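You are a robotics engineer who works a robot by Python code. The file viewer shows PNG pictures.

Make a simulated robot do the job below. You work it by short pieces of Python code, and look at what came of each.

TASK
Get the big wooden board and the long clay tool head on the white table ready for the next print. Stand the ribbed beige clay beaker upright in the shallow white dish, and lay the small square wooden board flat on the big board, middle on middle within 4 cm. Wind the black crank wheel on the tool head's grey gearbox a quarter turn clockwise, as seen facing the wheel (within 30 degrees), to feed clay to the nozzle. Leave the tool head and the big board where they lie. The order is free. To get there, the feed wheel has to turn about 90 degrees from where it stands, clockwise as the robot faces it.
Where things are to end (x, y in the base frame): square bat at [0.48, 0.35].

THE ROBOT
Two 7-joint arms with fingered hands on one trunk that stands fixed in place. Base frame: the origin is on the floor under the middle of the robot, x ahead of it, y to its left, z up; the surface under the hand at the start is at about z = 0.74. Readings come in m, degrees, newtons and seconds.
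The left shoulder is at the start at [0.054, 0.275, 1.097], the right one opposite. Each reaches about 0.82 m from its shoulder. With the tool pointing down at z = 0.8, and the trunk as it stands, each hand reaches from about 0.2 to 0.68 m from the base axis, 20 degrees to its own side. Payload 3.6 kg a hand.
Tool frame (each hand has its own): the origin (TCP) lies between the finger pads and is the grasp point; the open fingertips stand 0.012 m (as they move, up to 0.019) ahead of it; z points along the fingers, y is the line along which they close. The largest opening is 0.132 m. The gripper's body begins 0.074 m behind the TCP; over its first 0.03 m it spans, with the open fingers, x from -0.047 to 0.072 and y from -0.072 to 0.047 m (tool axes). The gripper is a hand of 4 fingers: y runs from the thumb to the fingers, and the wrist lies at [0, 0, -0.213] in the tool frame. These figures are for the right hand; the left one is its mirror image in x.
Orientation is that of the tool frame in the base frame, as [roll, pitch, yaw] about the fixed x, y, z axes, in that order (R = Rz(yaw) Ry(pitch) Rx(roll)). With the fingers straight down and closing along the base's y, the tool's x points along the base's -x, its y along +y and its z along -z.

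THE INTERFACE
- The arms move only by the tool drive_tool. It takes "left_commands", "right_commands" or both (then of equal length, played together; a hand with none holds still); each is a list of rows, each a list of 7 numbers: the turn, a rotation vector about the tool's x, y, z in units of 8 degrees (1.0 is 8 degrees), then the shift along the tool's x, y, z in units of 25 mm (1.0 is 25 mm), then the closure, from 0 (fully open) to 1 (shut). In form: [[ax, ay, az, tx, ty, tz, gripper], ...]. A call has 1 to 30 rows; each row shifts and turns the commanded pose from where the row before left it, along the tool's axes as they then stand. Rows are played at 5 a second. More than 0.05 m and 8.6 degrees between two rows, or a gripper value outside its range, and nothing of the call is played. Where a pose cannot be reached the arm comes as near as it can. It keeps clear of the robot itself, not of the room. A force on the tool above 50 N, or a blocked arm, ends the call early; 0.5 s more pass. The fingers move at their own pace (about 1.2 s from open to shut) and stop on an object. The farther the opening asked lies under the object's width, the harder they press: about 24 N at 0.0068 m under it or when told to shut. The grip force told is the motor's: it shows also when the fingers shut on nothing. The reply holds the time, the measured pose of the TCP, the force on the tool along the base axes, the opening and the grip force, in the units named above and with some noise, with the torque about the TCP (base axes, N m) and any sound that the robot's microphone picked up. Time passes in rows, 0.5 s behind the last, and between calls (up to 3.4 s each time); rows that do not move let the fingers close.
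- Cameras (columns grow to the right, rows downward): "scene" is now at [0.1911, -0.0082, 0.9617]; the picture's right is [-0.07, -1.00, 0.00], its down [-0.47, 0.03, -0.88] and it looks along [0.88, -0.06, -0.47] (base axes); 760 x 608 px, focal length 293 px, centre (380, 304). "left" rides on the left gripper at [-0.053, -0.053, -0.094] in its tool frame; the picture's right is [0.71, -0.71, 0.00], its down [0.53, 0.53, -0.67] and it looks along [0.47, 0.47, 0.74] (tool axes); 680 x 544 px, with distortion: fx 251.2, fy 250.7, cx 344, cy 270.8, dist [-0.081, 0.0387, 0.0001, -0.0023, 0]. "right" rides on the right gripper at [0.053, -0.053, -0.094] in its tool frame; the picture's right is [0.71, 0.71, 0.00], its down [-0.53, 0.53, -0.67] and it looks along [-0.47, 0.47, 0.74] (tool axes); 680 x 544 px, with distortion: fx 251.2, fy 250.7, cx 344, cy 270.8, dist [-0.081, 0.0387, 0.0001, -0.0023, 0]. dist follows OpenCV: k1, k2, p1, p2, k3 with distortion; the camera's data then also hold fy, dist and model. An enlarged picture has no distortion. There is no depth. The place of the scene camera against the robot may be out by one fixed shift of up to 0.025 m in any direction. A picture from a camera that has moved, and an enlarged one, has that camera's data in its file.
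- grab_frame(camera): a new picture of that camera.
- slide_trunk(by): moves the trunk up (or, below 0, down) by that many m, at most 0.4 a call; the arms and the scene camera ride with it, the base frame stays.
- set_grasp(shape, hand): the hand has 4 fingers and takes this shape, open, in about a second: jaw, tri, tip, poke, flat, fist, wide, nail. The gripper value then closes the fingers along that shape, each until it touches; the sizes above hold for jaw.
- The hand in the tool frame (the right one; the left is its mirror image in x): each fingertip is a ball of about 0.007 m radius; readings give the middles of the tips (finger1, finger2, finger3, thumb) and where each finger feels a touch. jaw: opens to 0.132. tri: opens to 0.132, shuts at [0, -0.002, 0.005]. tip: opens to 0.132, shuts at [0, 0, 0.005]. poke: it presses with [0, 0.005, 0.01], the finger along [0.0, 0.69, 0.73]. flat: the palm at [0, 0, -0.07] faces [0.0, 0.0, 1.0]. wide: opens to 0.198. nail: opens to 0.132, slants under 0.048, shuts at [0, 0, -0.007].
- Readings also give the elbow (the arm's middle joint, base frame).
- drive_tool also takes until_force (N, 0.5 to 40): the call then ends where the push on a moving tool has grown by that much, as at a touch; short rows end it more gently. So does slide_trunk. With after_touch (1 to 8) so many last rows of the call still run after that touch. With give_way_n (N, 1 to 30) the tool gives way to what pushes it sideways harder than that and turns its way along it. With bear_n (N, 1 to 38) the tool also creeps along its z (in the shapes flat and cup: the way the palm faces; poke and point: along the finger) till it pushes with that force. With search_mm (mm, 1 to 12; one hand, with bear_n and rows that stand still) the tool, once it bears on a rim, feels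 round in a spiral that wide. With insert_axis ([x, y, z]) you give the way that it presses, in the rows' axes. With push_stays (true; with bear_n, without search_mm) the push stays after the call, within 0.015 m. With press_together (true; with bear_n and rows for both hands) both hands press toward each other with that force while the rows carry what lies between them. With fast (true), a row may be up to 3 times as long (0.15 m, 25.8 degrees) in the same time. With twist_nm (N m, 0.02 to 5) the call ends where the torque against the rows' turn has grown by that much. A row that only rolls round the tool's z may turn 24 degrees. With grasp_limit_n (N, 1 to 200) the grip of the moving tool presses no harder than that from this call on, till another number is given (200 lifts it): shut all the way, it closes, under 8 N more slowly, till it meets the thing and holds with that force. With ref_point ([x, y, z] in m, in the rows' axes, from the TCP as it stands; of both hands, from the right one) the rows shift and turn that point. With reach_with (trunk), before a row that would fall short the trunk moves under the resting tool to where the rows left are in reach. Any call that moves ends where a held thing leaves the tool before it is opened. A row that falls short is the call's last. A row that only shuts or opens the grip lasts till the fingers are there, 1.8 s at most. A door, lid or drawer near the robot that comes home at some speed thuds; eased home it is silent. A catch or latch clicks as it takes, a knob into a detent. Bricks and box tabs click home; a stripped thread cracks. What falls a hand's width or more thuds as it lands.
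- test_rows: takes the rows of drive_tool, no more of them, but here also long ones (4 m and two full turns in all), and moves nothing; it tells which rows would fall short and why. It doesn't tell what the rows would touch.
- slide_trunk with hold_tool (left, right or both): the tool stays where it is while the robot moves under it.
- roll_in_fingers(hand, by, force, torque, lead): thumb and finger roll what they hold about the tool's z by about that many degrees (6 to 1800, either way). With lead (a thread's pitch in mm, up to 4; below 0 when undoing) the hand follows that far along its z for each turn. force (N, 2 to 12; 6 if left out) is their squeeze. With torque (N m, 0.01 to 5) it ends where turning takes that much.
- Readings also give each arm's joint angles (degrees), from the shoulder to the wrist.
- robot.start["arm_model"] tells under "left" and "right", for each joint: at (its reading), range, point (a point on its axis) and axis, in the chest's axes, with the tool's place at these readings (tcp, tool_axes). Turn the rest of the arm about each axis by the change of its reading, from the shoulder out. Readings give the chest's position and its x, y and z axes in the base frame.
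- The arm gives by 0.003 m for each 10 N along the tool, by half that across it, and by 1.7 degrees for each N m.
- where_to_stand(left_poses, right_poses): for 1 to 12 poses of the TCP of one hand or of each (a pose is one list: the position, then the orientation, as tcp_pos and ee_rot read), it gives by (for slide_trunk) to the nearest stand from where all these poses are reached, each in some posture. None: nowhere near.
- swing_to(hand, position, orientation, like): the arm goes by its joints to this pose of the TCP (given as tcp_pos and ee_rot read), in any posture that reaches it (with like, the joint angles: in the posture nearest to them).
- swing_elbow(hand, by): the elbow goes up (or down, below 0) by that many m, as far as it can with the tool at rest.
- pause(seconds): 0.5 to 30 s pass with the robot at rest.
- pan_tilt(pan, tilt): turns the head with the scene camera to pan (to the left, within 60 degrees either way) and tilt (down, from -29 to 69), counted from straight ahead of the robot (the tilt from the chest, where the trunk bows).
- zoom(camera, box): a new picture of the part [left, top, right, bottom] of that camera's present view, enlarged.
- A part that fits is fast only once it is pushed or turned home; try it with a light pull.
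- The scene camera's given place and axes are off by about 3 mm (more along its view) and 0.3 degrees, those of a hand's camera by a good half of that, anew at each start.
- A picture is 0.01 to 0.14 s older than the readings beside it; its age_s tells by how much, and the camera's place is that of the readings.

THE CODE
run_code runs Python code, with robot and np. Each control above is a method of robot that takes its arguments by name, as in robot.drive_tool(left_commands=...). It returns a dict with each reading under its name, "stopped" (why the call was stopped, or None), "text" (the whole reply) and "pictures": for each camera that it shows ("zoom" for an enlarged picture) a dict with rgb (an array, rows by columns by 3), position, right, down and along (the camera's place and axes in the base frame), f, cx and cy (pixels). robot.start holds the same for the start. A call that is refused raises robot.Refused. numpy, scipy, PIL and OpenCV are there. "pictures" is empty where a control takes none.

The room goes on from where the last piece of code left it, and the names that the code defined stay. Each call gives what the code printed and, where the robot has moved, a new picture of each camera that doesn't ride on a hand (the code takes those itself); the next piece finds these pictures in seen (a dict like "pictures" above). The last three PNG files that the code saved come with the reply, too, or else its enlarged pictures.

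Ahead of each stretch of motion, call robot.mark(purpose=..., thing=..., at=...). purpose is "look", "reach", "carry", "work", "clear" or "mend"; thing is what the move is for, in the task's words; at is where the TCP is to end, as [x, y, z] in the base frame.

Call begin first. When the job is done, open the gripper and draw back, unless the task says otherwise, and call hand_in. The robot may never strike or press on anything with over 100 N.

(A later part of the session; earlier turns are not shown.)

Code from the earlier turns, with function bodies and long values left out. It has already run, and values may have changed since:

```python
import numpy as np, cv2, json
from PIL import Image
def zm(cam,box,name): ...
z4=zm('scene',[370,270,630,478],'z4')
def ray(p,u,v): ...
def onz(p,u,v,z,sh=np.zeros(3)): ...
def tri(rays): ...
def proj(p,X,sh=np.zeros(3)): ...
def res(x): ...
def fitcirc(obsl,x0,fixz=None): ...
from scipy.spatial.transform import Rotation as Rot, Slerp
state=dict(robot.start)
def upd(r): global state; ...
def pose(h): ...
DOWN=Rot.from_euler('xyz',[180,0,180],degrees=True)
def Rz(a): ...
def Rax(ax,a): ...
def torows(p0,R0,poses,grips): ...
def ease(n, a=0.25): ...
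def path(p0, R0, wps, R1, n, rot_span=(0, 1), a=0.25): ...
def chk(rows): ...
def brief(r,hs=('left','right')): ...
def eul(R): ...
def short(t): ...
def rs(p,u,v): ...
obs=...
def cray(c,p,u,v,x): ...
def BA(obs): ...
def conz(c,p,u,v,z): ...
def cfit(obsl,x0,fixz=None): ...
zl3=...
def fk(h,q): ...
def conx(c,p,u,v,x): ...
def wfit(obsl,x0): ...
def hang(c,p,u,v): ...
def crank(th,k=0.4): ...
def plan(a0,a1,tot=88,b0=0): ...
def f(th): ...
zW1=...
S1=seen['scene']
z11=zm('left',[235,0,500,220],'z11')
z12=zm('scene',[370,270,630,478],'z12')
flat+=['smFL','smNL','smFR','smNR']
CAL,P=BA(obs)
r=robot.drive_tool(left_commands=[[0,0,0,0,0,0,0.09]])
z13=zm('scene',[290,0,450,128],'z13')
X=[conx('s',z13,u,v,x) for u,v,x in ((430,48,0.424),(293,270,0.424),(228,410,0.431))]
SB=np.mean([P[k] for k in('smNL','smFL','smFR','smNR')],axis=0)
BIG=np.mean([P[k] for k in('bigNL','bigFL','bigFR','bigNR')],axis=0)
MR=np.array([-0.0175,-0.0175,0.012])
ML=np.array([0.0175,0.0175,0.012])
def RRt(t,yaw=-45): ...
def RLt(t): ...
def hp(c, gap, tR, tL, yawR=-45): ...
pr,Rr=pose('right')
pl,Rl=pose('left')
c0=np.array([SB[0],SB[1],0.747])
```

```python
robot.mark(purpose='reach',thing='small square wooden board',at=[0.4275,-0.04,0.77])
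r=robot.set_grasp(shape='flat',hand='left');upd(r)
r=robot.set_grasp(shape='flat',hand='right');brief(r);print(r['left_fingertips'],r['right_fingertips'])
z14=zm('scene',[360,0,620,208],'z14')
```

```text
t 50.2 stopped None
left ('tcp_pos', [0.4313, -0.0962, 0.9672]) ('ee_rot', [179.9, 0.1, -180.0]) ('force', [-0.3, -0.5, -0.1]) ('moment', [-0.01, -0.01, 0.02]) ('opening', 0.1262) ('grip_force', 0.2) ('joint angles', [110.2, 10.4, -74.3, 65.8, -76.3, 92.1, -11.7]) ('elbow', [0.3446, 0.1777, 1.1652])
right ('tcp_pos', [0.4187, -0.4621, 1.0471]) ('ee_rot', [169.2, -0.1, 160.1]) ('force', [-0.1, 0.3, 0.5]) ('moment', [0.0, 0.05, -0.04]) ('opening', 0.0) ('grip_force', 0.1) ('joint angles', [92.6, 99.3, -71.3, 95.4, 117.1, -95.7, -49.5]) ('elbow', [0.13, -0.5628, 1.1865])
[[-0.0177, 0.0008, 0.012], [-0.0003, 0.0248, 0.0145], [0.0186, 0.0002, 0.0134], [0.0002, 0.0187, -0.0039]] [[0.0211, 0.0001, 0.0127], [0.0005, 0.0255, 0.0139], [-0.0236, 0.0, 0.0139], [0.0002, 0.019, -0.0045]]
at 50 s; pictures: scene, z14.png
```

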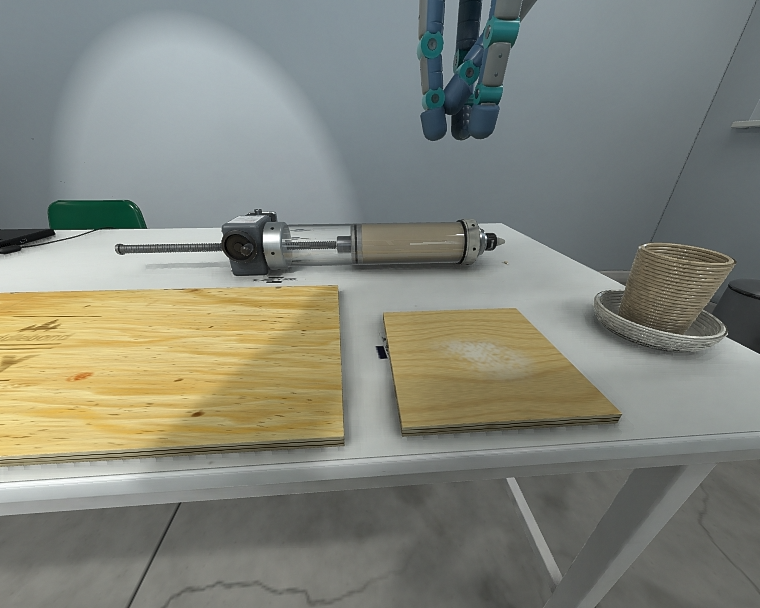

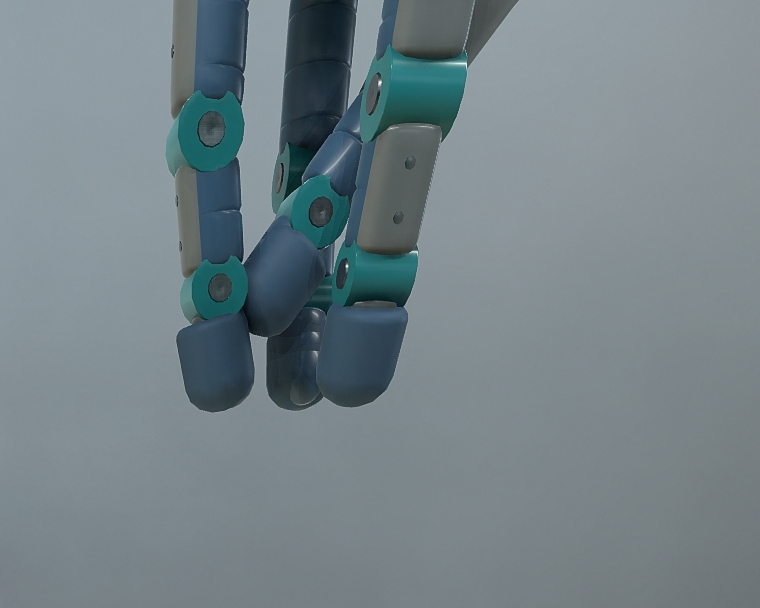

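```python
g=robot.grab_frame(camera='right');print(list(g.keys()));print(g['text'][:300])
t=robot.test_rows(right_commands=[[0]*7],left_commands=[[0]*7]);print(t['text'])
pr,Rr=pose('right');pl,Rl=pose('left')
import re,ast
def tips_from(t,h):
    m=re.search(h+r" fingertips at the last pose, as now bent \(base frame\): (\[\[.*?\]\])",t);return np.array(ast.literal_eval(m.group(1)))
print(Rr.inv().apply(tips_from(t['text'],'right')-pr));print(Rl.inv().apply(tips_from(t['text'],'left')-pl))
Image.fromarray(g['pictures']['right']['rgb']).save('r5.png')
print(cfit([('s',zl3,[(355,208),(400,195),(500,203),(600,225),(657,255),(600,266),(500,255),(400,232)])],[0.47,-0.37,0.842,0.035],0.841))
```

```text
['stopped', 'text', 'taken', 'pictures']
taken
every row is in reach
left fingertips at the last pose, as now bent (base frame): [[0.45, -0.096, 0.955], [0.432, -0.071, 0.954], [0.414, -0.096, 0.955], [0.432, -0.077, 0.972]]
right fingertips at the last pose, as now bent (base frame): [[0.399, -0.452, 1.035], [0.427, -0.436, 1.038], [0.441, -0.467, 1.034], [0.424, -0.444, 1.055]]
[[ 0.0219  0.0005  0.0124]
 [ 0.0011  0.0252  0.0141]
 [-0.0227  0.0005  0.0134]
 [ 0.0012  0.02   -0.0042]]
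[[-0.0187  0.0002  0.0122]
 [-0.0007  0.0252  0.0132]
 [ 0.0173  0.0002  0.0122]
 [-0.0007  0.0192 -0.0048]]
(array([ 0.4673, -0.3661,  0.841 ,  0.0353]), 0.001)
at 50 s; pictures: scene, r5.png
```

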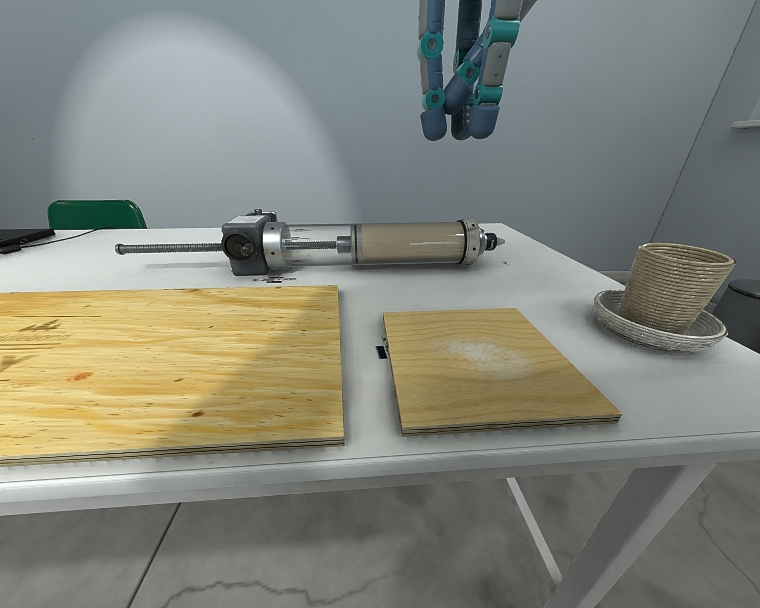

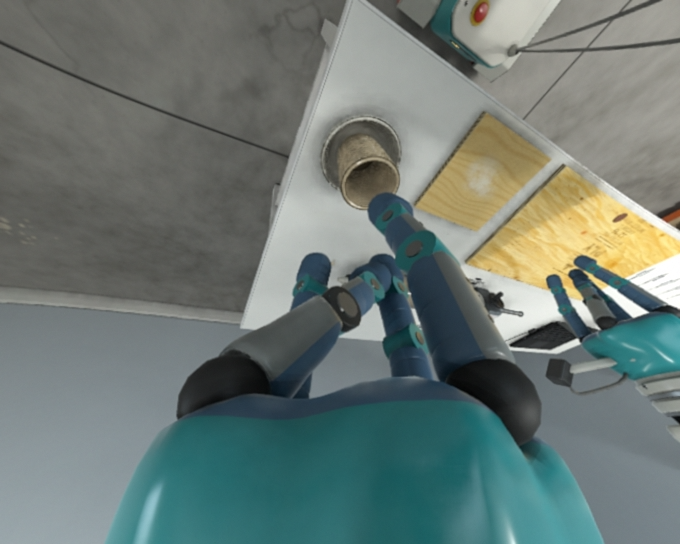

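```python
F2=np.array([0,0.025,0.014]);F3=np.array([-0.018,0,0.0125]);F1=np.array([0.018,0,0.0125])
e1=(F2-F3)/np.linalg.norm(F2-F3);e3=np.array([0,0,1.])-e1*e1[2];e3/=np.linalg.norm(e3);nn=np.cross(e3,e1)
MR=(F2+F3)/2;ML=np.array([0,0,0.0125])
def RRt(t):
    s,c=np.sin(np.radians(t)),np.cos(np.radians(t))
    B=np.array([[1,0,0],[0,-c,-s],[0,s,-c]]).T
    return Rot.from_matrix(B@np.array([e1,nn,e3]))
RL=Rax([1,0,0],2)*DOWN
def hp(c,gap,tR):
    Qr=RRt(tR)
    return (c+[0,-0.097-gap,0]-Qr.apply(MR),Qr),(c+[0,0.097+gap,0]-RL.apply(ML),RL)
c0=np.array([SB[0],SB[1],0.7475])
def beakerclear(q,Q):
    best=1
    ang=np.linspace(0,6.28,60)
    B=np.concatenate([np.c_[0.468+r_*np.cos(ang),-0.367+r_*np.sin(ang),np.full(60,z_)] for r_,z_ in ((0.04,0.843),(0.037,0.81),(0.061,0.768))])
    for s_,rad_ in ((0.01,0.03),(-0.03,0.04),(-0.06,0.046),(-0.08,0.048),(-0.10,0.048),(-0.12,0.046),(-0.14,0.044),(-0.16,0.044),(-0.18,0.05),(-0.213,0.07)):
        best=min(best,np.linalg.norm(B-(q+Q.apply([0,0,s_])),axis=1).min()-rad_)
    best=min(best,np.linalg.norm(B-(q+Q.apply([0.06,-0.06,-0.105])),axis=1).min()-0.03)
    return best
for t_ in (22,25,28,31):
    (q,Q),(ql,Ql)=hp(c0,0.006,t_)
    print(t_,'clear',round(beakerclear(q,Q),3),'tips',[q+Q.apply(v) for v in (F1,F2,F3)])
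print([ql+Ql.apply(v) for v in (F1,F2,F3)])
TP=27
r0,l0=hp(c0+[0,0,0.014],0.006,TP)
rp=path(pr,Rr,[[0.42,-0.30,0.97],r0[0]+[0,0.0,0.07],r0[0]],r0[1],20,(0,0.92),a=0.12)
lp=path(pl,Rl,[l0[0]+[0,0.0,0.08],l0[0]],l0[1],20,(0,0.7),a=0.25)
print('min clear on the way',min(beakerclear(*x) for x in rp))
rr=torows(pr,Rr,rp,[0]*20);lr=torows(pl,Rl,lp,[0]*20)
print(chk(rr),chk(lr),robot.test_rows(right_commands=rr,left_commands=lr)['text'])
for tR1 in (50,53,56,60):
    rp2=rp[1::2];lp2=lp[1::2]
    goal=np.array([0.475,0.346]);c1=np.r_[goal,0.7595]
    for c,_ in path(c0,DOWN,[c0+[0.003,0.003,0.03],[0.46,0.1,0.78],c1+[0,-0.005,0.015],c1],DOWN,20,a=0.15):
        u=np.clip((c[1]-0.05)/(goal[1]-0.05-0.01),0,1)
        a,b=hp(c,0,TP+(tR1-TP)*u);rp2.append(a);lp2.append(b)
    r2=torows(pr,Rr,rp2,[0]*30);l2=torows(pl,Rl,lp2,[0]*30)
    print(tR1,robot.test_rows(right_commands=r2,left_commands=l2)['text'].split('fingertips')[0][:250])
```

```text
22 clear 0.028 tips [array([ 0.4331, -0.2084,  0.7594]), array([ 0.4429, -0.2352,  0.7475]), array([ 0.4121, -0.2352,  0.7475])]
25 clear 0.023 tips [array([ 0.4331, -0.2091,  0.7608]), array([ 0.4429, -0.2352,  0.7475]), array([ 0.4121, -0.2352,  0.7475])]
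28 clear 0.018 tips [array([ 0.4331, -0.2098,  0.7621]), array([ 0.4429, -0.2352,  0.7475]), array([ 0.4121, -0.2352,  0.7475])]
31 clear 0.012 tips [array([ 0.4331, -0.2106,  0.7634]), array([ 0.4429, -0.2352,  0.7475]), array([ 0.4121, -0.2352,  0.7475])]
[array([ 0.4095, -0.0292,  0.7475]), array([ 0.4275, -0.0041,  0.7469]), array([ 0.4455, -0.0292,  0.7475])]
min clear on the way 0.023418357373468923
(np.float64(6.6), np.float64(0.0242), 20) (np.float64(0.2), np.float64(0.0151), 20) every row is in reach
left fingertips at the last pose, as now bent (base frame): [[0.447, -0.029, 0.762], [0.429, -0.004, 0.761], [0.411, -0.029, 0.762], [0.429, -0.011, 0.779]]
right fingertips at the last pose, as now bent (base frame): [[0.435, -0.206, 0.777], [0.443, -0.234, 0.762], [0.408, -0.238, 0.758], [0.437, -0.239, 0.779]]
50 every row is in reach
left 
53 every row is in reach
left 
56 every row is in reach
left 
60 every row is in reach
left
at 50 s; pictures: scene
```

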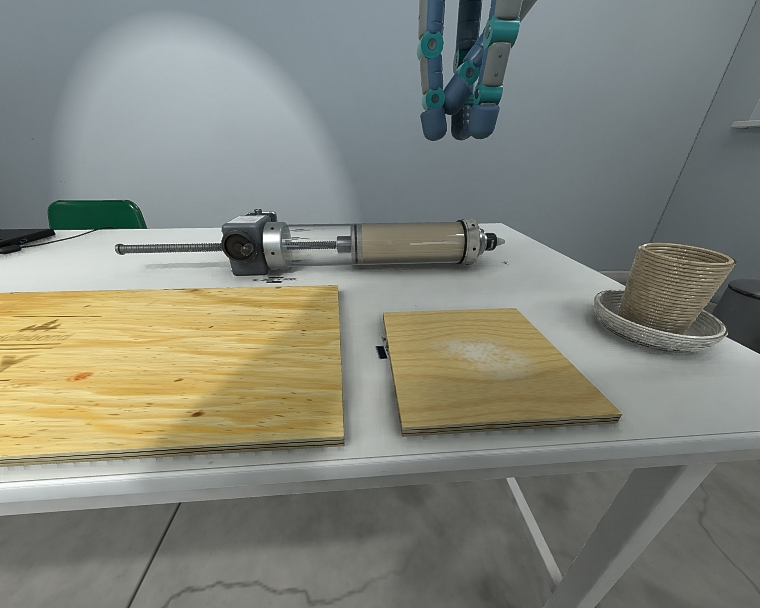

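```python
r0,_=hp(c0+[0,0,0.014],0.006,TP);_,l0=hp(c0+[0,0,0.014],0.004,TP)
rp=path(pr,Rr,[[0.42,-0.30,0.97],r0[0]+[0,0.0,0.07],r0[0]],r0[1],20,(0,0.92),a=0.12)
lp=path(pl,Rl,[l0[0]+[0,0.0,0.08],l0[0]],l0[1],20,(0,0.7),a=0.25)
rr=torows(pr,Rr,rp,[0]*20);lr=torows(pl,Rl,lp,[0]*20)
robot.mark(purpose='reach',thing='small square wooden board',at=[float(a) for a in l0[0]-[0,0,0.014]])
r=robot.drive_tool(right_commands=rr,left_commands=lr);brief(r)
def wtips(h):
    p,R=pose(h);return p+R.apply(np.array(state[h+'_fingertips']))
print(r['left_fingertips'],r['right_fingertips']);print(wtips('left'),wtips('right'));print(r0[0],l0[0])
z15=zm('scene',[330,290,450,386],'z15')
z16=zm('scene',[520,280,660,392],'z16')
R6=robot.grab_frame(camera='right')['pictures']['right'];L10=robot.grab_frame(camera='left')['pictures']['left']
Image.fromarray(np.hstack([L10['rgb'],R6['rgb']])).save('lr.png')
```

```text
t 54.7 stopped None
left ('tcp_pos', [0.4276, -0.0314, 0.7753]) ('ee_rot', [177.8, 0.1, 179.9]) ('force', [-0.2, 0.5, -0.2]) ('moment', [0.02, -0.01, -0.02]) ('opening', 0.1262) ('grip_force', 0.0) ('joint angles', [91.1, 14.4, -87.9, 79.3, -91.0, 76.7, -7.0]) ('elbow', [0.3653, 0.2316, 1.0652])
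right ('tcp_pos', [0.4213, -0.227, 0.7795]) ('ee_rot', [-165.4, -23.5, 50.5]) ('force', [0.1, 0.2, 0.3]) ('moment', [0.01, 0.02, 0.04]) ('opening', 0.1261) ('grip_force', 0.0) ('joint angles', [74.9, 73.3, -91.0, 113.4, 101.5, -41.2, 82.1]) ('elbow', [0.2423, -0.5265, 1.097])
[[-0.0177, 0.0008, 0.012], [0.0001, 0.0269, 0.0139], [0.0186, 0.0002, 0.0134], [0.0002, 0.0206, -0.0048]] [[0.0179, 0.0001, 0.013], [-0.0007, 0.0259, 0.0145], [-0.0178, -0.0002, 0.0129], [0.0, 0.0205, -0.0045]]
[[ 0.4453 -0.0302  0.7634]
 [ 0.4276 -0.004   0.7624]
 [ 0.409  -0.0307  0.7619]
 [ 0.4274 -0.011   0.7809]] [[ 0.4325 -0.2084  0.7751]
 [ 0.4426 -0.2348  0.7604]
 [ 0.4114 -0.2336  0.761 ]
 [ 0.4377 -0.2401  0.7788]]
[ 0.422  -0.228   0.7797] [ 0.4275 -0.0316  0.774 ]
at 55 s; pictures: scene, z15.png, z16.png, lr.png
```

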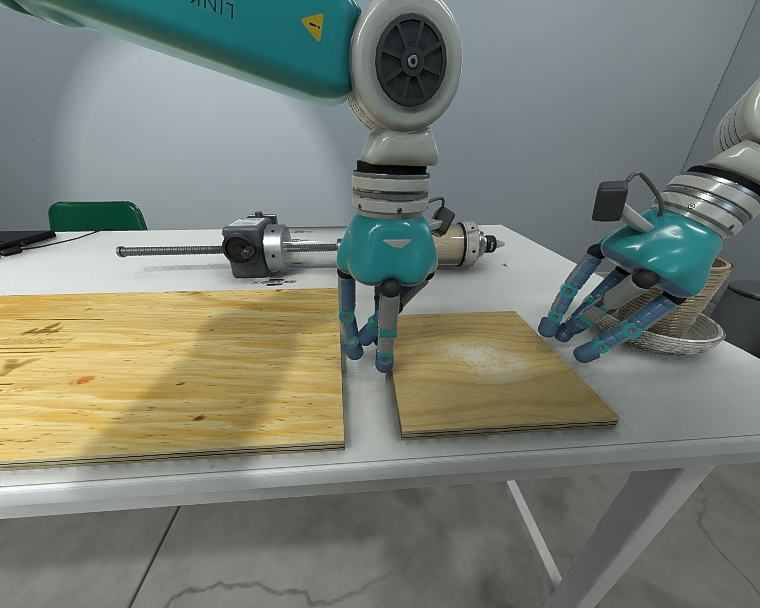

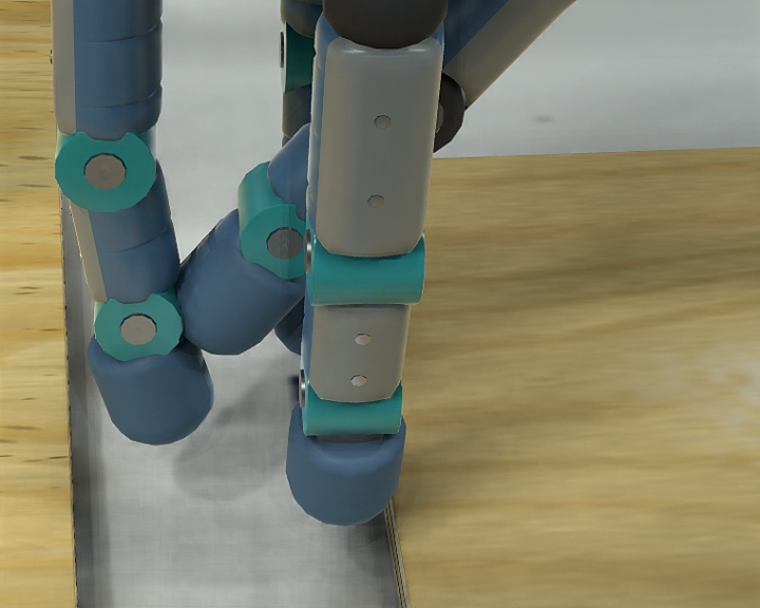

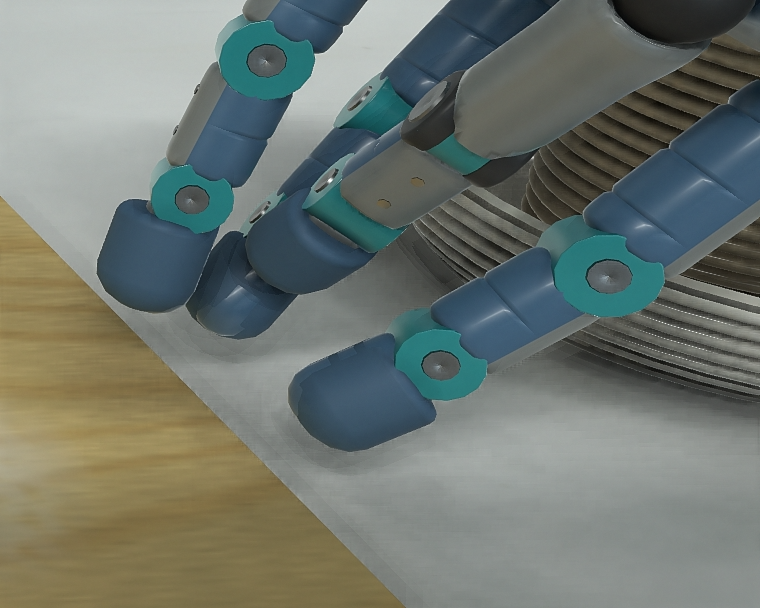

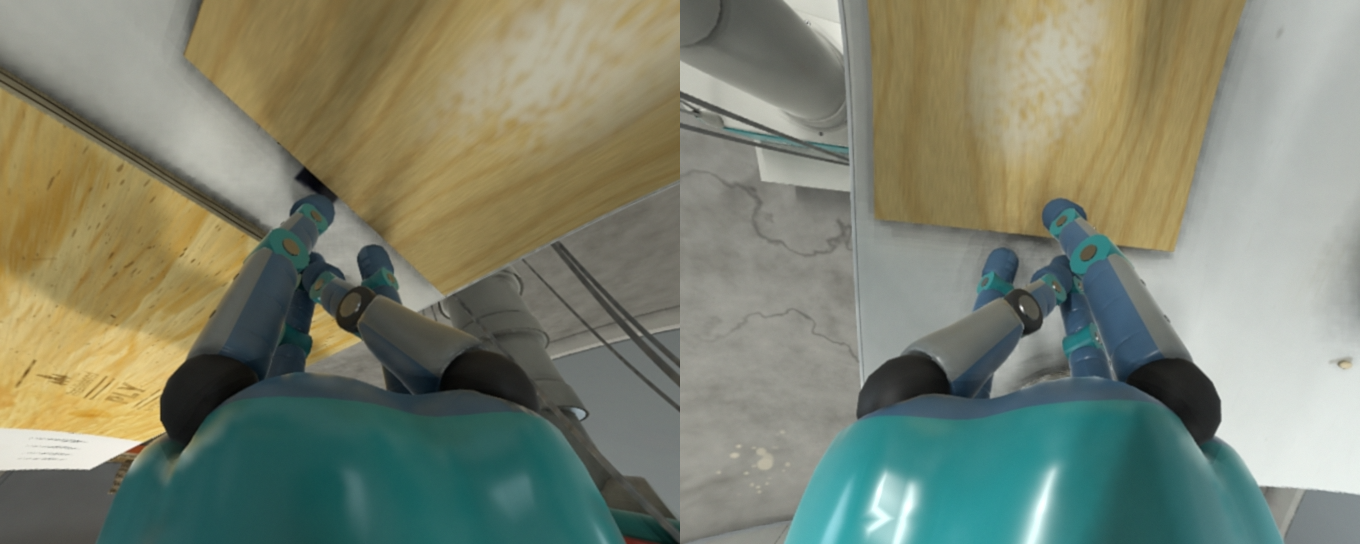

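```python
print('left edge',conz('l',L10,185,57,0.751),conz('l',L10,445,296,0.751))
print('big edge',conz('l',L10,0,80,0.751),conz('l',L10,240,233,0.751))
print('right edge',conz('r',R6,876-680,219,0.751),conz('r',R6,1173-680,250,0.751))
print('tip in scene',conx('s',z15,346,472,0.409),conx('s',z15,158,395,0.4276),conx('s',z16,343,400,0.4114))
pr,Rr=pose('right');pl,Rl=pose('left')
dz=[0.004,0.008,0.011,0.013,0.015,0.0165,0.018]
rp=[(pr+[0,0,-d],Rr) for d in dz];lp=[(pl+[0,-0.0005,-d*(1+0.0014/0.018)],Rl) for d in dz]
rr=torows(pr,Rr,rp,[0]*7);lr=torows(pl,Rl,lp,[0]*7)
r=robot.drive_tool(right_commands=rr,left_commands=lr,until_force=2.5);brief(r)
print(wtips('left'),wtips('right'),r.get('left_touch'),r.get('right_touch'))
z15=zm('scene',[330,310,450,406],'z15')
z16=zm('scene',[520,290,660,402],'z16')
```

```text
left edge [ 0.5167 -0.0417  0.751 ] [ 0.3361 -0.0414  0.751 ]
big edge [0.5588 0.0151 0.751 ] [0.4635 0.014  0.751 ]
right edge [ 0.3395 -0.2193  0.751 ] [ 0.517 -0.218  0.751]
tip in scene [ 0.409  -0.0349  0.7588] [ 0.4276 -0.0059  0.761 ] [ 0.4114 -0.2404  0.7589]
t 56.4 stopped stopped in row 6 (left hand): the force on the tool changed by as much as was asked; the commanded pose now lies on the row's line, as far along as the tool got
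left ('tcp_pos', [0.4289, -0.0326, 0.7608]) ('ee_rot', [177.9, 0.0, -180.0]) ('force', [0.6, 0.1, 2.9]) ('moment', [0.02, 0.06, -0.01]) ('opening', 0.1262) ('grip_force', 0.1) ('joint angles', [89.7, 13.4, -88.9, 77.8, -91.9, 75.5, -7.6]) ('elbow', [0.3607, 0.2322, 1.0591])
right ('tcp_pos', [0.4203, -0.2281, 0.7667]) ('ee_rot', [-165.5, -23.5, 50.6]) ('force', [0.1, 0.8, 0.1]) ('moment', [0.0, -0.04, 0.0]) ('opening', 0.1261) ('grip_force', 0.1) ('joint angles', [73.5, 72.4, -91.5, 112.6, 100.2, -40.0, 81.9]) ('elbow', [0.2442, -0.5244, 1.0909])
[[ 0.4461 -0.0321  0.7492]
 [ 0.4288 -0.0052  0.7479]
 [ 0.4103 -0.0319  0.7474]
 [ 0.4287 -0.0122  0.7664]] [[ 0.4315 -0.2095  0.7623]
 [ 0.4415 -0.2353  0.7488]
 [ 0.4115 -0.2349  0.7492]
 [ 0.4367 -0.2412  0.766 ]] [None, None, [0.0209, -0.0038, 0.0195], None] None
at 56 s; pictures: scene, z15.png, z16.png
```

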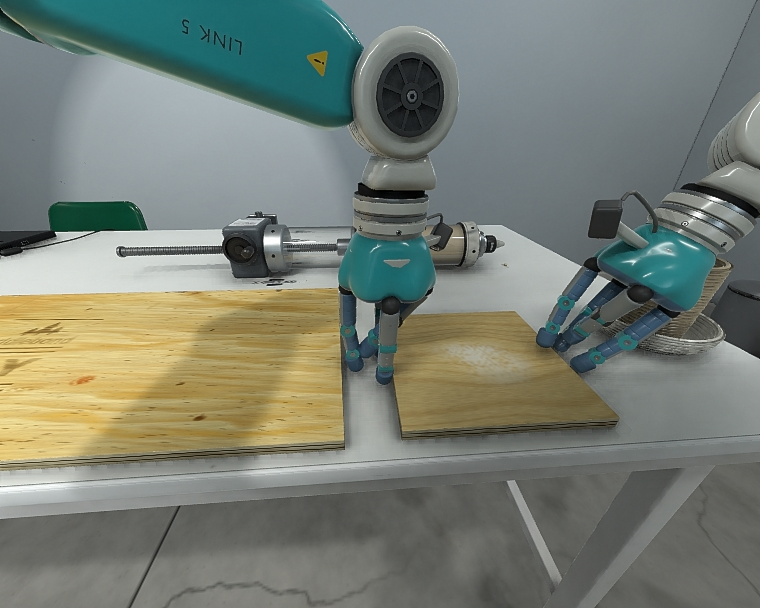

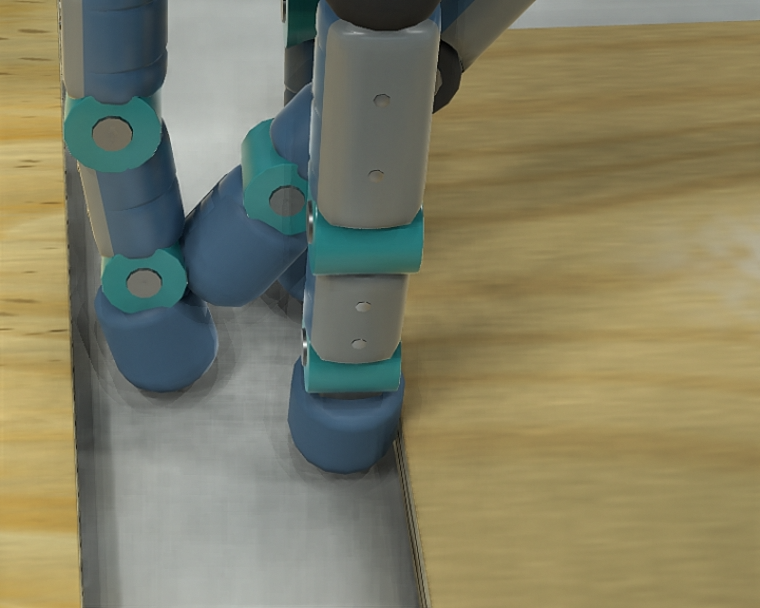

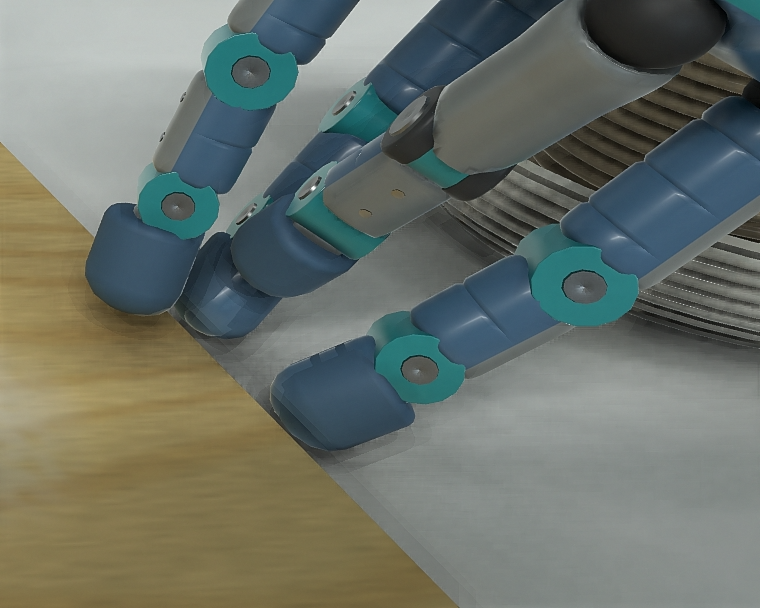

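```python
pr,Rr=pose('right');pl,Rl=pose('left')
rp=[(pr+[0,0.003,-0.0007],Rr)]+[(pr+[0,0.006,-0.001],Rr)]*6
lp=[(pl+[0,-0.001,0.0003],Rl)]+[(pl+[0,-0.002,0.0005],Rl)]*6
rr=torows(pr,Rr,rp,[0]*7);lr=torows(pl,Rl,lp,[0]*7)
r=robot.drive_tool(right_commands=rr,left_commands=lr,press_together=True,bear_n=12);brief(r)
print(r['text'])
print(wtips('left'),wtips('right'))
z15=zm('scene',[330,310,450,406],'z15')
z16=zm('scene',[520,290,660,402],'z16')
```

```text
t 58.3 stopped None
left ('tcp_pos', [0.4297, -0.0377, 0.7592]) ('ee_rot', [177.3, 0.2, -179.9]) ('force', [-0.2, 11.4, 2.5]) ('moment', [0.15, 0.02, -0.05]) ('opening', 0.1262) ('grip_force', 0.1) ('joint angles', [90.0, 11.9, -88.9, 75.9, -91.7, 76.3, -7.9]) ('elbow', [0.3619, 0.2215, 1.057])
right ('tcp_pos', [0.4237, -0.219, 0.7674]) ('ee_rot', [-166.1, -22.4, 50.3]) ('force', [1.6, -13.5, 4.9]) ('moment', [-0.27, 0.03, -0.09]) ('opening', 0.1261) ('grip_force', 0.1) ('joint angles', [74.6, 70.7, -91.7, 112.5, 98.1, -40.9, 85.8]) ('elbow', [0.255, -0.5173, 1.0885])
time_s: 58.3
left_tcp_pos: [0.4297, -0.0377, 0.7592]
left_ee_rot: [177.3, 0.2, -179.9]
left_force: [-0.2, 11.4, 2.5]
left_mean force: [-0.67, 11.95, 2.44]
left_moment: [0.15, 0.02, -0.05]
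left_opening: 0.1262
left_grip_force: 0.1
left_shape: flat
left_fingertips: [[-0.0179, 0.0004, 0.0127], [0.0001, 0.0269, 0.0139], [0.0186, 0.0002, 0.0134], [0.0002, 0.0206, -0.0048]]
left_touch: [[-0.0184, -0.0043, 0.01], -, [0.0186, -0.0038, 0.0112], -]
left_joint angles: [90.0, 11.9, -88.9, 75.9, -91.7, 76.3, -7.9]
left_elbow: [0.3619, 0.2215, 1.057]
right_tcp_pos: [0.4237, -0.219, 0.7674]
right_ee_rot: [-166.1, -22.4, 50.3]
right_force: [1.6, -13.5, 4.9]
right_mean force: [1.24, -13.97, 5.13]
right_moment: [-0.27, 0.03, -0.09]
right_opening: 0.1261
right_grip_force: 0.1
right_shape: flat
right_fingertips: [[0.0179, 0.0001, 0.013], [-0.0009, 0.025, 0.0142], [-0.018, -0.0001, 0.0128], [-0.0004, 0.019, -0.0034]]
right_touch: [-, [0.0023, 0.0228, 0.0121], [-0.0185, 0.0012, 0.0172], -]
right_joint angles: [74.6, 70.7, -91.7, 112.5, 98.1, -40.9, 85.8]
right_elbow: [0.255, -0.5173, 1.0885]
left joints allow a turn about the tool's z of: [160.0, -180.0]
right joints allow a turn about the tool's z of: [130.0, -260.0]
trunk travel left (down, up): [-0.351, 0.325]
chest position: [0.0134, 0.0006, 1.074]
chest axes: [[0.998, 0.0, -0.0625], [0.0, 1.0, 0.0001], [0.0625, -0.0001, 0.998]]
head pan, tilt: [-4.2, 27.8]
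[[ 0.4476 -0.0367  0.7466]
 [ 0.4296 -0.0102  0.7466]
 [ 0.4111 -0.0369  0.7458]
 [ 0.4294 -0.0173  0.765 ]] [[ 0.435  -0.2006  0.7625]
 [ 0.444  -0.2272  0.7488]
 [ 0.4136 -0.2261  0.7491]
 [ 0.4386 -0.2312  0.7661]]
at 58 s; pictures: scene, z15.png, z16.png
```

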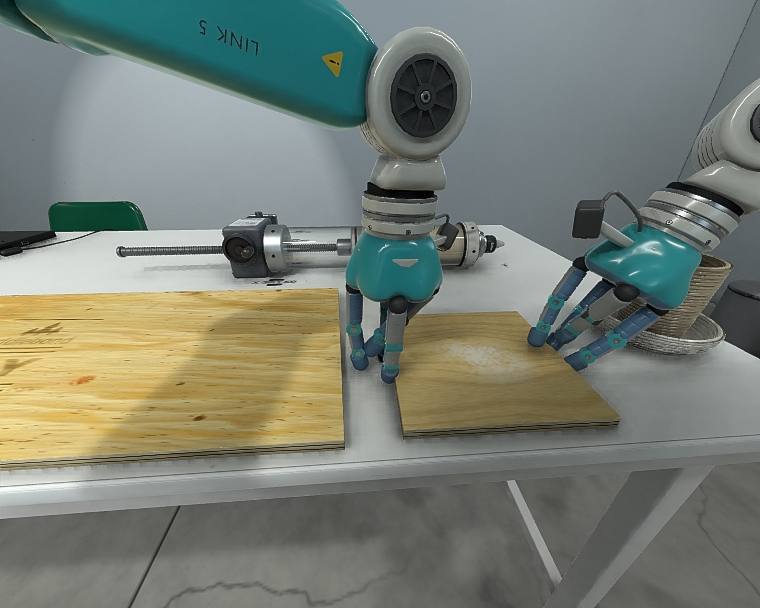

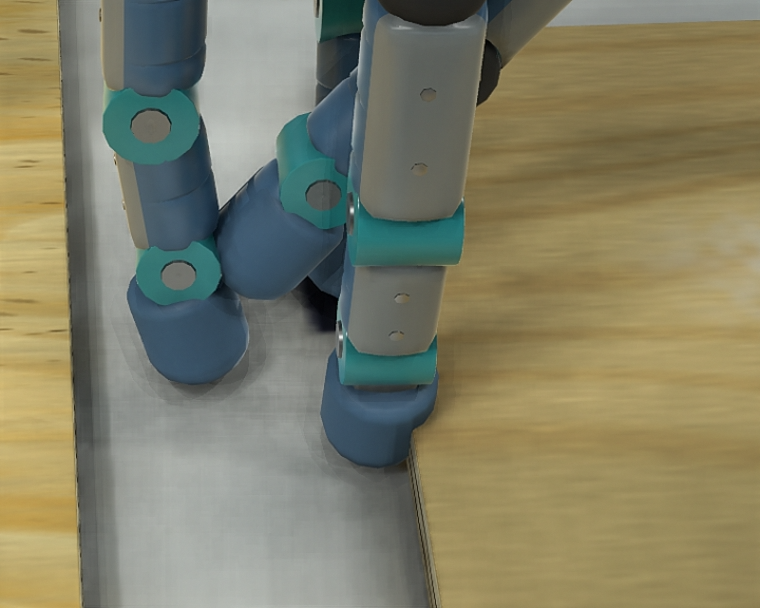

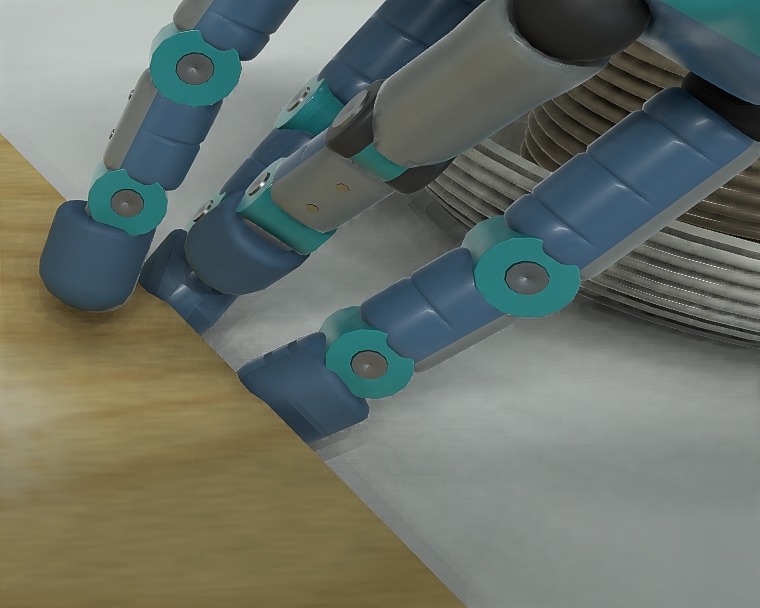

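```python
def cmdpose(h):
    # commanded pose, read off test_rows (moves nothing)
    k=h+'_commands'
    def tp(row): return tips_from(robot.test_rows(**{k:[row]})['text'],h).mean(0)
    ax=[]
    for i in range(3):
        a=[0]*7;a[3+i]=16;b=[0]*7;b[3+i]=-16
        ax.append((tp(a)-tp(b))/0.8)
    U,_,Vt=np.linalg.svd(np.array(ax).T);Q=Rot.from_matrix(U@Vt)
    return tp([0]*7)-Q.apply(np.mean(state[h+'_fingertips'],axis=0)),Q,np.linalg.norm(ax,axis=1)
cr=cmdpose('right');cl=cmdpose('left')
print(cr[0],eul(cr[1]),cr[2]);print(cl[0],eul(cl[1]),cl[2])
ok=np.degrees((cr[1]*pose('right')[1].inv()).magnitude())<3 and np.degrees((cl[1]*pose('left')[1].inv()).magnitude())<3
if ok:
    dd=[np.array([0.002*s,0.003*s*s,0.03*s]) for s in ease(6,0.35)]
    rr=torows(cr[0],cr[1],[(cr[0]+d,cr[1]) for d in dd],[0]*6);lr=torows(cl[0],cl[1],[(cl[0]+d,cl[1]) for d in dd],[0]*6)
    robot.mark(purpose='carry',thing='small square wooden board',at=[0.477,0.442,0.772])
    r=robot.drive_tool(right_commands=rr,left_commands=lr,press_together=True,bear_n=12);brief(r)
    print(wtips('left'),wtips('right'),r.get('left_touch'),r.get('right_touch'))
    z17=zm('scene',[340,230,680,470],'z17')
```

```text
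[ 0.4218 -0.213   0.7656] [-165.49767902704812, -23.21139794290538, 50.49252795090237] [1. 1. 1.]
[ 0.4292 -0.0431  0.7601] [177.99406001594727, 0.1416064605917648, 179.8900741644545] [1.     0.9997 1.0003]
t 60.0 stopped None
left ('tcp_pos', [0.4317, -0.0343, 0.7885]) ('ee_rot', [177.2, -0.1, -179.9]) ('force', [-1.7, 12.8, 0.0]) ('moment', [0.12, -0.04, -0.1]) ('opening', 0.0) ('grip_force', 0.0) ('joint angles', [92.5, 14.0, -87.1, 78.4, -89.7, 78.6, -7.5]) ('elbow', [0.3631, 0.2269, 1.0722])
right ('tcp_pos', [0.4245, -0.2182, 0.7949]) ('ee_rot', [-165.8, -22.3, 49.9]) ('force', [0.5, -12.5, -1.9]) ('moment', [-0.24, -0.03, -0.2]) ('opening', 0.1261) ('grip_force', 0.1) ('joint angles', [76.9, 72.4, -89.9, 114.4, 100.1, -43.7, 87.0]) ('elbow', [0.248, -0.5193, 1.1032])
[[ 0.4496 -0.0332  0.7758]
 [ 0.4315 -0.0068  0.7759]
 [ 0.4134 -0.0338  0.7766]
 [ 0.4315 -0.014   0.7943]] [[ 0.4359 -0.1999  0.79  ]
 [ 0.4432 -0.2243  0.7772]
 [ 0.4146 -0.2262  0.7769]
 [ 0.4389 -0.2291  0.7925]] [[-0.0187, -0.0049, 0.0098], None, [0.0189, -0.0041, 0.0091], None] [None, [0.0019, 0.0224, 0.0129], [-0.0139, -0.0033, 0.0153], None]
at 60 s; pictures: scene, z17.png
```

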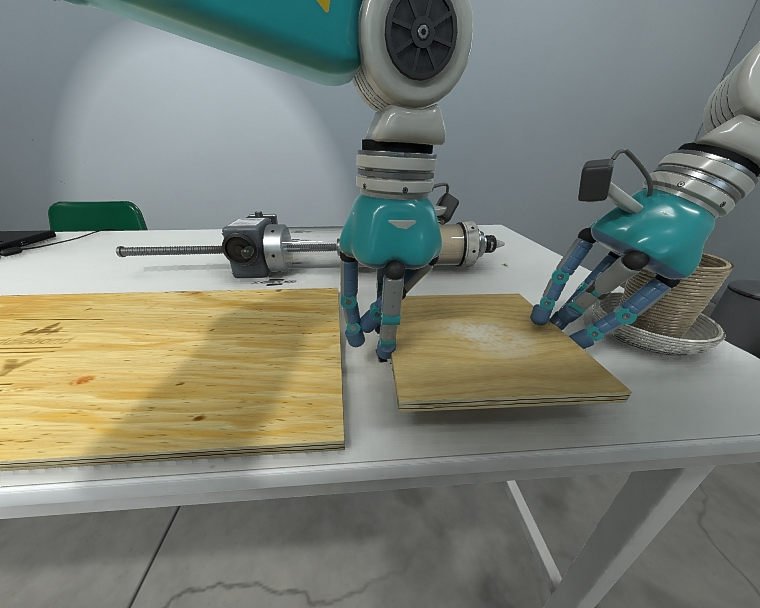

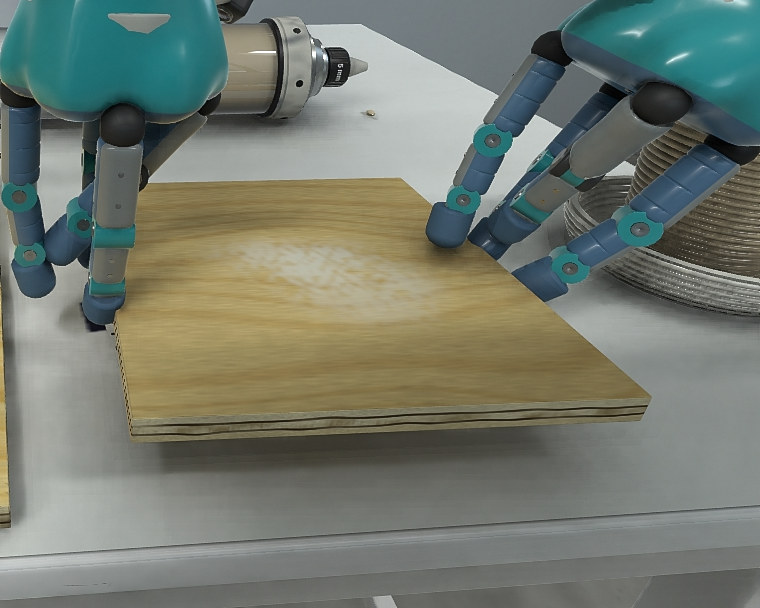

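```python
def scorner(p,pts,z): return [conz('s',p,u,v,z) for u,v in pts]
cn=scorner(z17,[(132,421),(651,397),(401,178)],0.781);print(cn,np.linalg.norm(cn[0]-cn[1]),np.linalg.norm(cn[1]-cn[2]))
tl,tr=wtips('left'),wtips('right')
mid=(tl[[0,2]].mean(0)+tr[[1,2]].mean(0))/2;print('mid',mid,'by camera',(cn[0]+cn[2])/2)
cr=cmdpose('right');cl=cmdpose('left')
D=np.array([0.477,0.347,0])-np.array([mid[0],mid[1],0]);D[2]=-0.006;print(D)
MRt=np.mean(np.array(state['right_fingertips'])[[1,2]],axis=0)
def carry(dt,n=27):
    rp=[];lp=[]
    m0=cr[0]+cr[1].apply(MRt)
    for d,_ in path(np.zeros(3),DOWN,[D*[0.3,0.2,0]+[0,0,0.004],D*[0.85,0.75,0]+[0,0,0.002],D],DOWN,n,a=0.22):
        u=np.clip((d[1]-0.13)/(D[1]-0.13-0.005),0,1)
        Q=Rax([1,0,0],dt*u)*cr[1]
        rp.append((m0+d-Q.apply(MRt),Q));lp.append((cl[0]+d,cl[1]))
    return rp,lp
for dt in (17,20,23,26):
    rp,lp=carry(dt)
    rp+=[(rp[-1][0]+[0,0.002,-0.014],rp[-1][1])];lp+=[(lp[-1][0]+[0,0,-0.014],lp[-1][1])]
    rr=torows(cr[0],cr[1],rp,[0]*28);lr=torows(cl[0],cl[1],lp,[0]*28)
    print(dt,chk(rr),robot.test_rows(right_commands=rr,left_commands=lr)['text'].split('fingertips')[0][:200])
```

```text
[array([ 0.3392, -0.0394,  0.781 ]), array([ 0.3372, -0.2183,  0.781 ]), array([ 0.5092, -0.217 ,  0.781 ])] 0.17890376160578236 0.1720584972940241
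mid [ 0.4302 -0.1294  0.7766] by camera [ 0.4242 -0.1282  0.781 ]
[ 0.0468  0.4764 -0.006 ]
17 (np.float64(1.1), np.float64(0.0226), 28) right hand would fall short: row 26, 28 (row 26: the arm would meet the robot's body; short by 0.006 m and 0.0 degrees; the last pose is in reach with the trunk moved by -0.3 m; with reach_with the ro
20 (np.float64(1.3), np.float64(0.0226), 28) right hand would fall short: row 28 (row 28: the arm would meet the robot's body; short by 0.015 m and 0.0 degrees; the last pose is in reach with the trunk moved by -0.3 m; with reach_with the robot 
23 (np.float64(1.5), np.float64(0.0226), 28) right hand would fall short: row 28 (row 28: the arm would meet the robot's body; short by 0.006 m and 0.0 degrees; the last pose is in reach with the trunk moved by -0.3 m; with reach_with the robot 
26 (np.float64(1.7), np.float64(0.0226), 28) every row is in reach
left
at 60 s; pictures: scene
```

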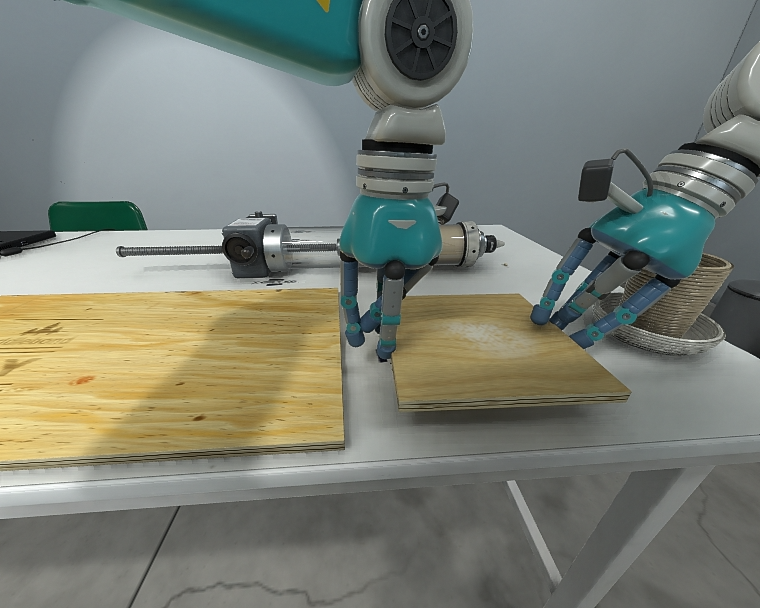

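```python
D=np.array([0.0478,0.4745,-0.003])
rp,lp=carry(30)
rp2=rp+[(rp[-1][0]+[0,0.004,-0.017],rp[-1][1])];lp2=lp+[(lp[-1][0]+[0,0,-0.017],lp[-1][1])]
rr=torows(cr[0],cr[1],rp2,[0]*28);lr=torows(cl[0],cl[1],lp2,[0]*28)
t=robot.test_rows(right_commands=rr,left_commands=lr)['text'];print(t)
if t.startswith('every row'):
    r=robot.drive_tool(right_commands=rr[:-1],left_commands=lr[:-1],press_together=True,bear_n=12);brief(r)
    print(wtips('left'),wtips('right'),r.get('left_touch'),r.get('right_touch'))
    z18=zm('scene',[0,200,260,440],'z18')
    R7=robot.grab_frame(camera='right')['pictures']['right'];L11=robot.grab_frame(camera='left')['pictures']['left']
    Image.fromarray(np.hstack([L11['rgb'],R7['rgb']])).save('lr.png')
```

```text
every row is in reach
left fingertips at the last pose, as now bent (base frame): [[0.497, 0.435, 0.757], [0.479, 0.461, 0.757], [0.461, 0.435, 0.758], [0.479, 0.454, 0.776]]
right fingertips at the last pose, as now bent (base frame): [[0.482, 0.277, 0.782], [0.49, 0.262, 0.758], [0.461, 0.261, 0.757], [0.486, 0.249, 0.769]]
t 65.9 stopped stopped in row 24 (right hand): the arm was blocked (upper arm on the robot's body); the commanded pose is now the measured one
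left ('tcp_pos', [0.4749, 0.3353, 0.7917]) ('ee_rot', [178.0, -0.1, -180.0]) ('force', [0.5, 0.9, -0.4]) ('moment', [-0.07, 0.0, 0.0]) ('opening', 0.0) ('grip_force', 0.0) ('joint angles', [79.1, 68.8, -87.6, 100.1, -90.2, 71.5, -42.2]) ('elbow', [0.2684, 0.5061, 1.1032])
right ('tcp_pos', [0.4797, 0.2677, 0.7888]) ('ee_rot', [-143.0, -41.7, 37.9]) ('force', [0.5, -0.2, 0.0]) ('moment', [-0.01, 0.0, 0.01]) ('opening', 0.1261) ('grip_force', 0.1) ('joint angles', [76.3, -9.3, -66.3, 38.9, 99.7, -36.3, 78.2]) ('elbow', [0.3091, -0.1364, 0.9753])
[[0.4928 0.3361 0.779 ]
 [0.4748 0.3627 0.7787]
 [0.4617 0.3351 0.7803]
 [0.4747 0.3557 0.7972]] [[0.491  0.2863 0.7929]
 [0.5012 0.2691 0.7682]
 [0.4699 0.2687 0.7691]
 [0.4964 0.2563 0.7819]] None None
at 66 s; hardest press of base, trunk or arm so far: 126 N; pictures: scene, z18.png, lr.png
```

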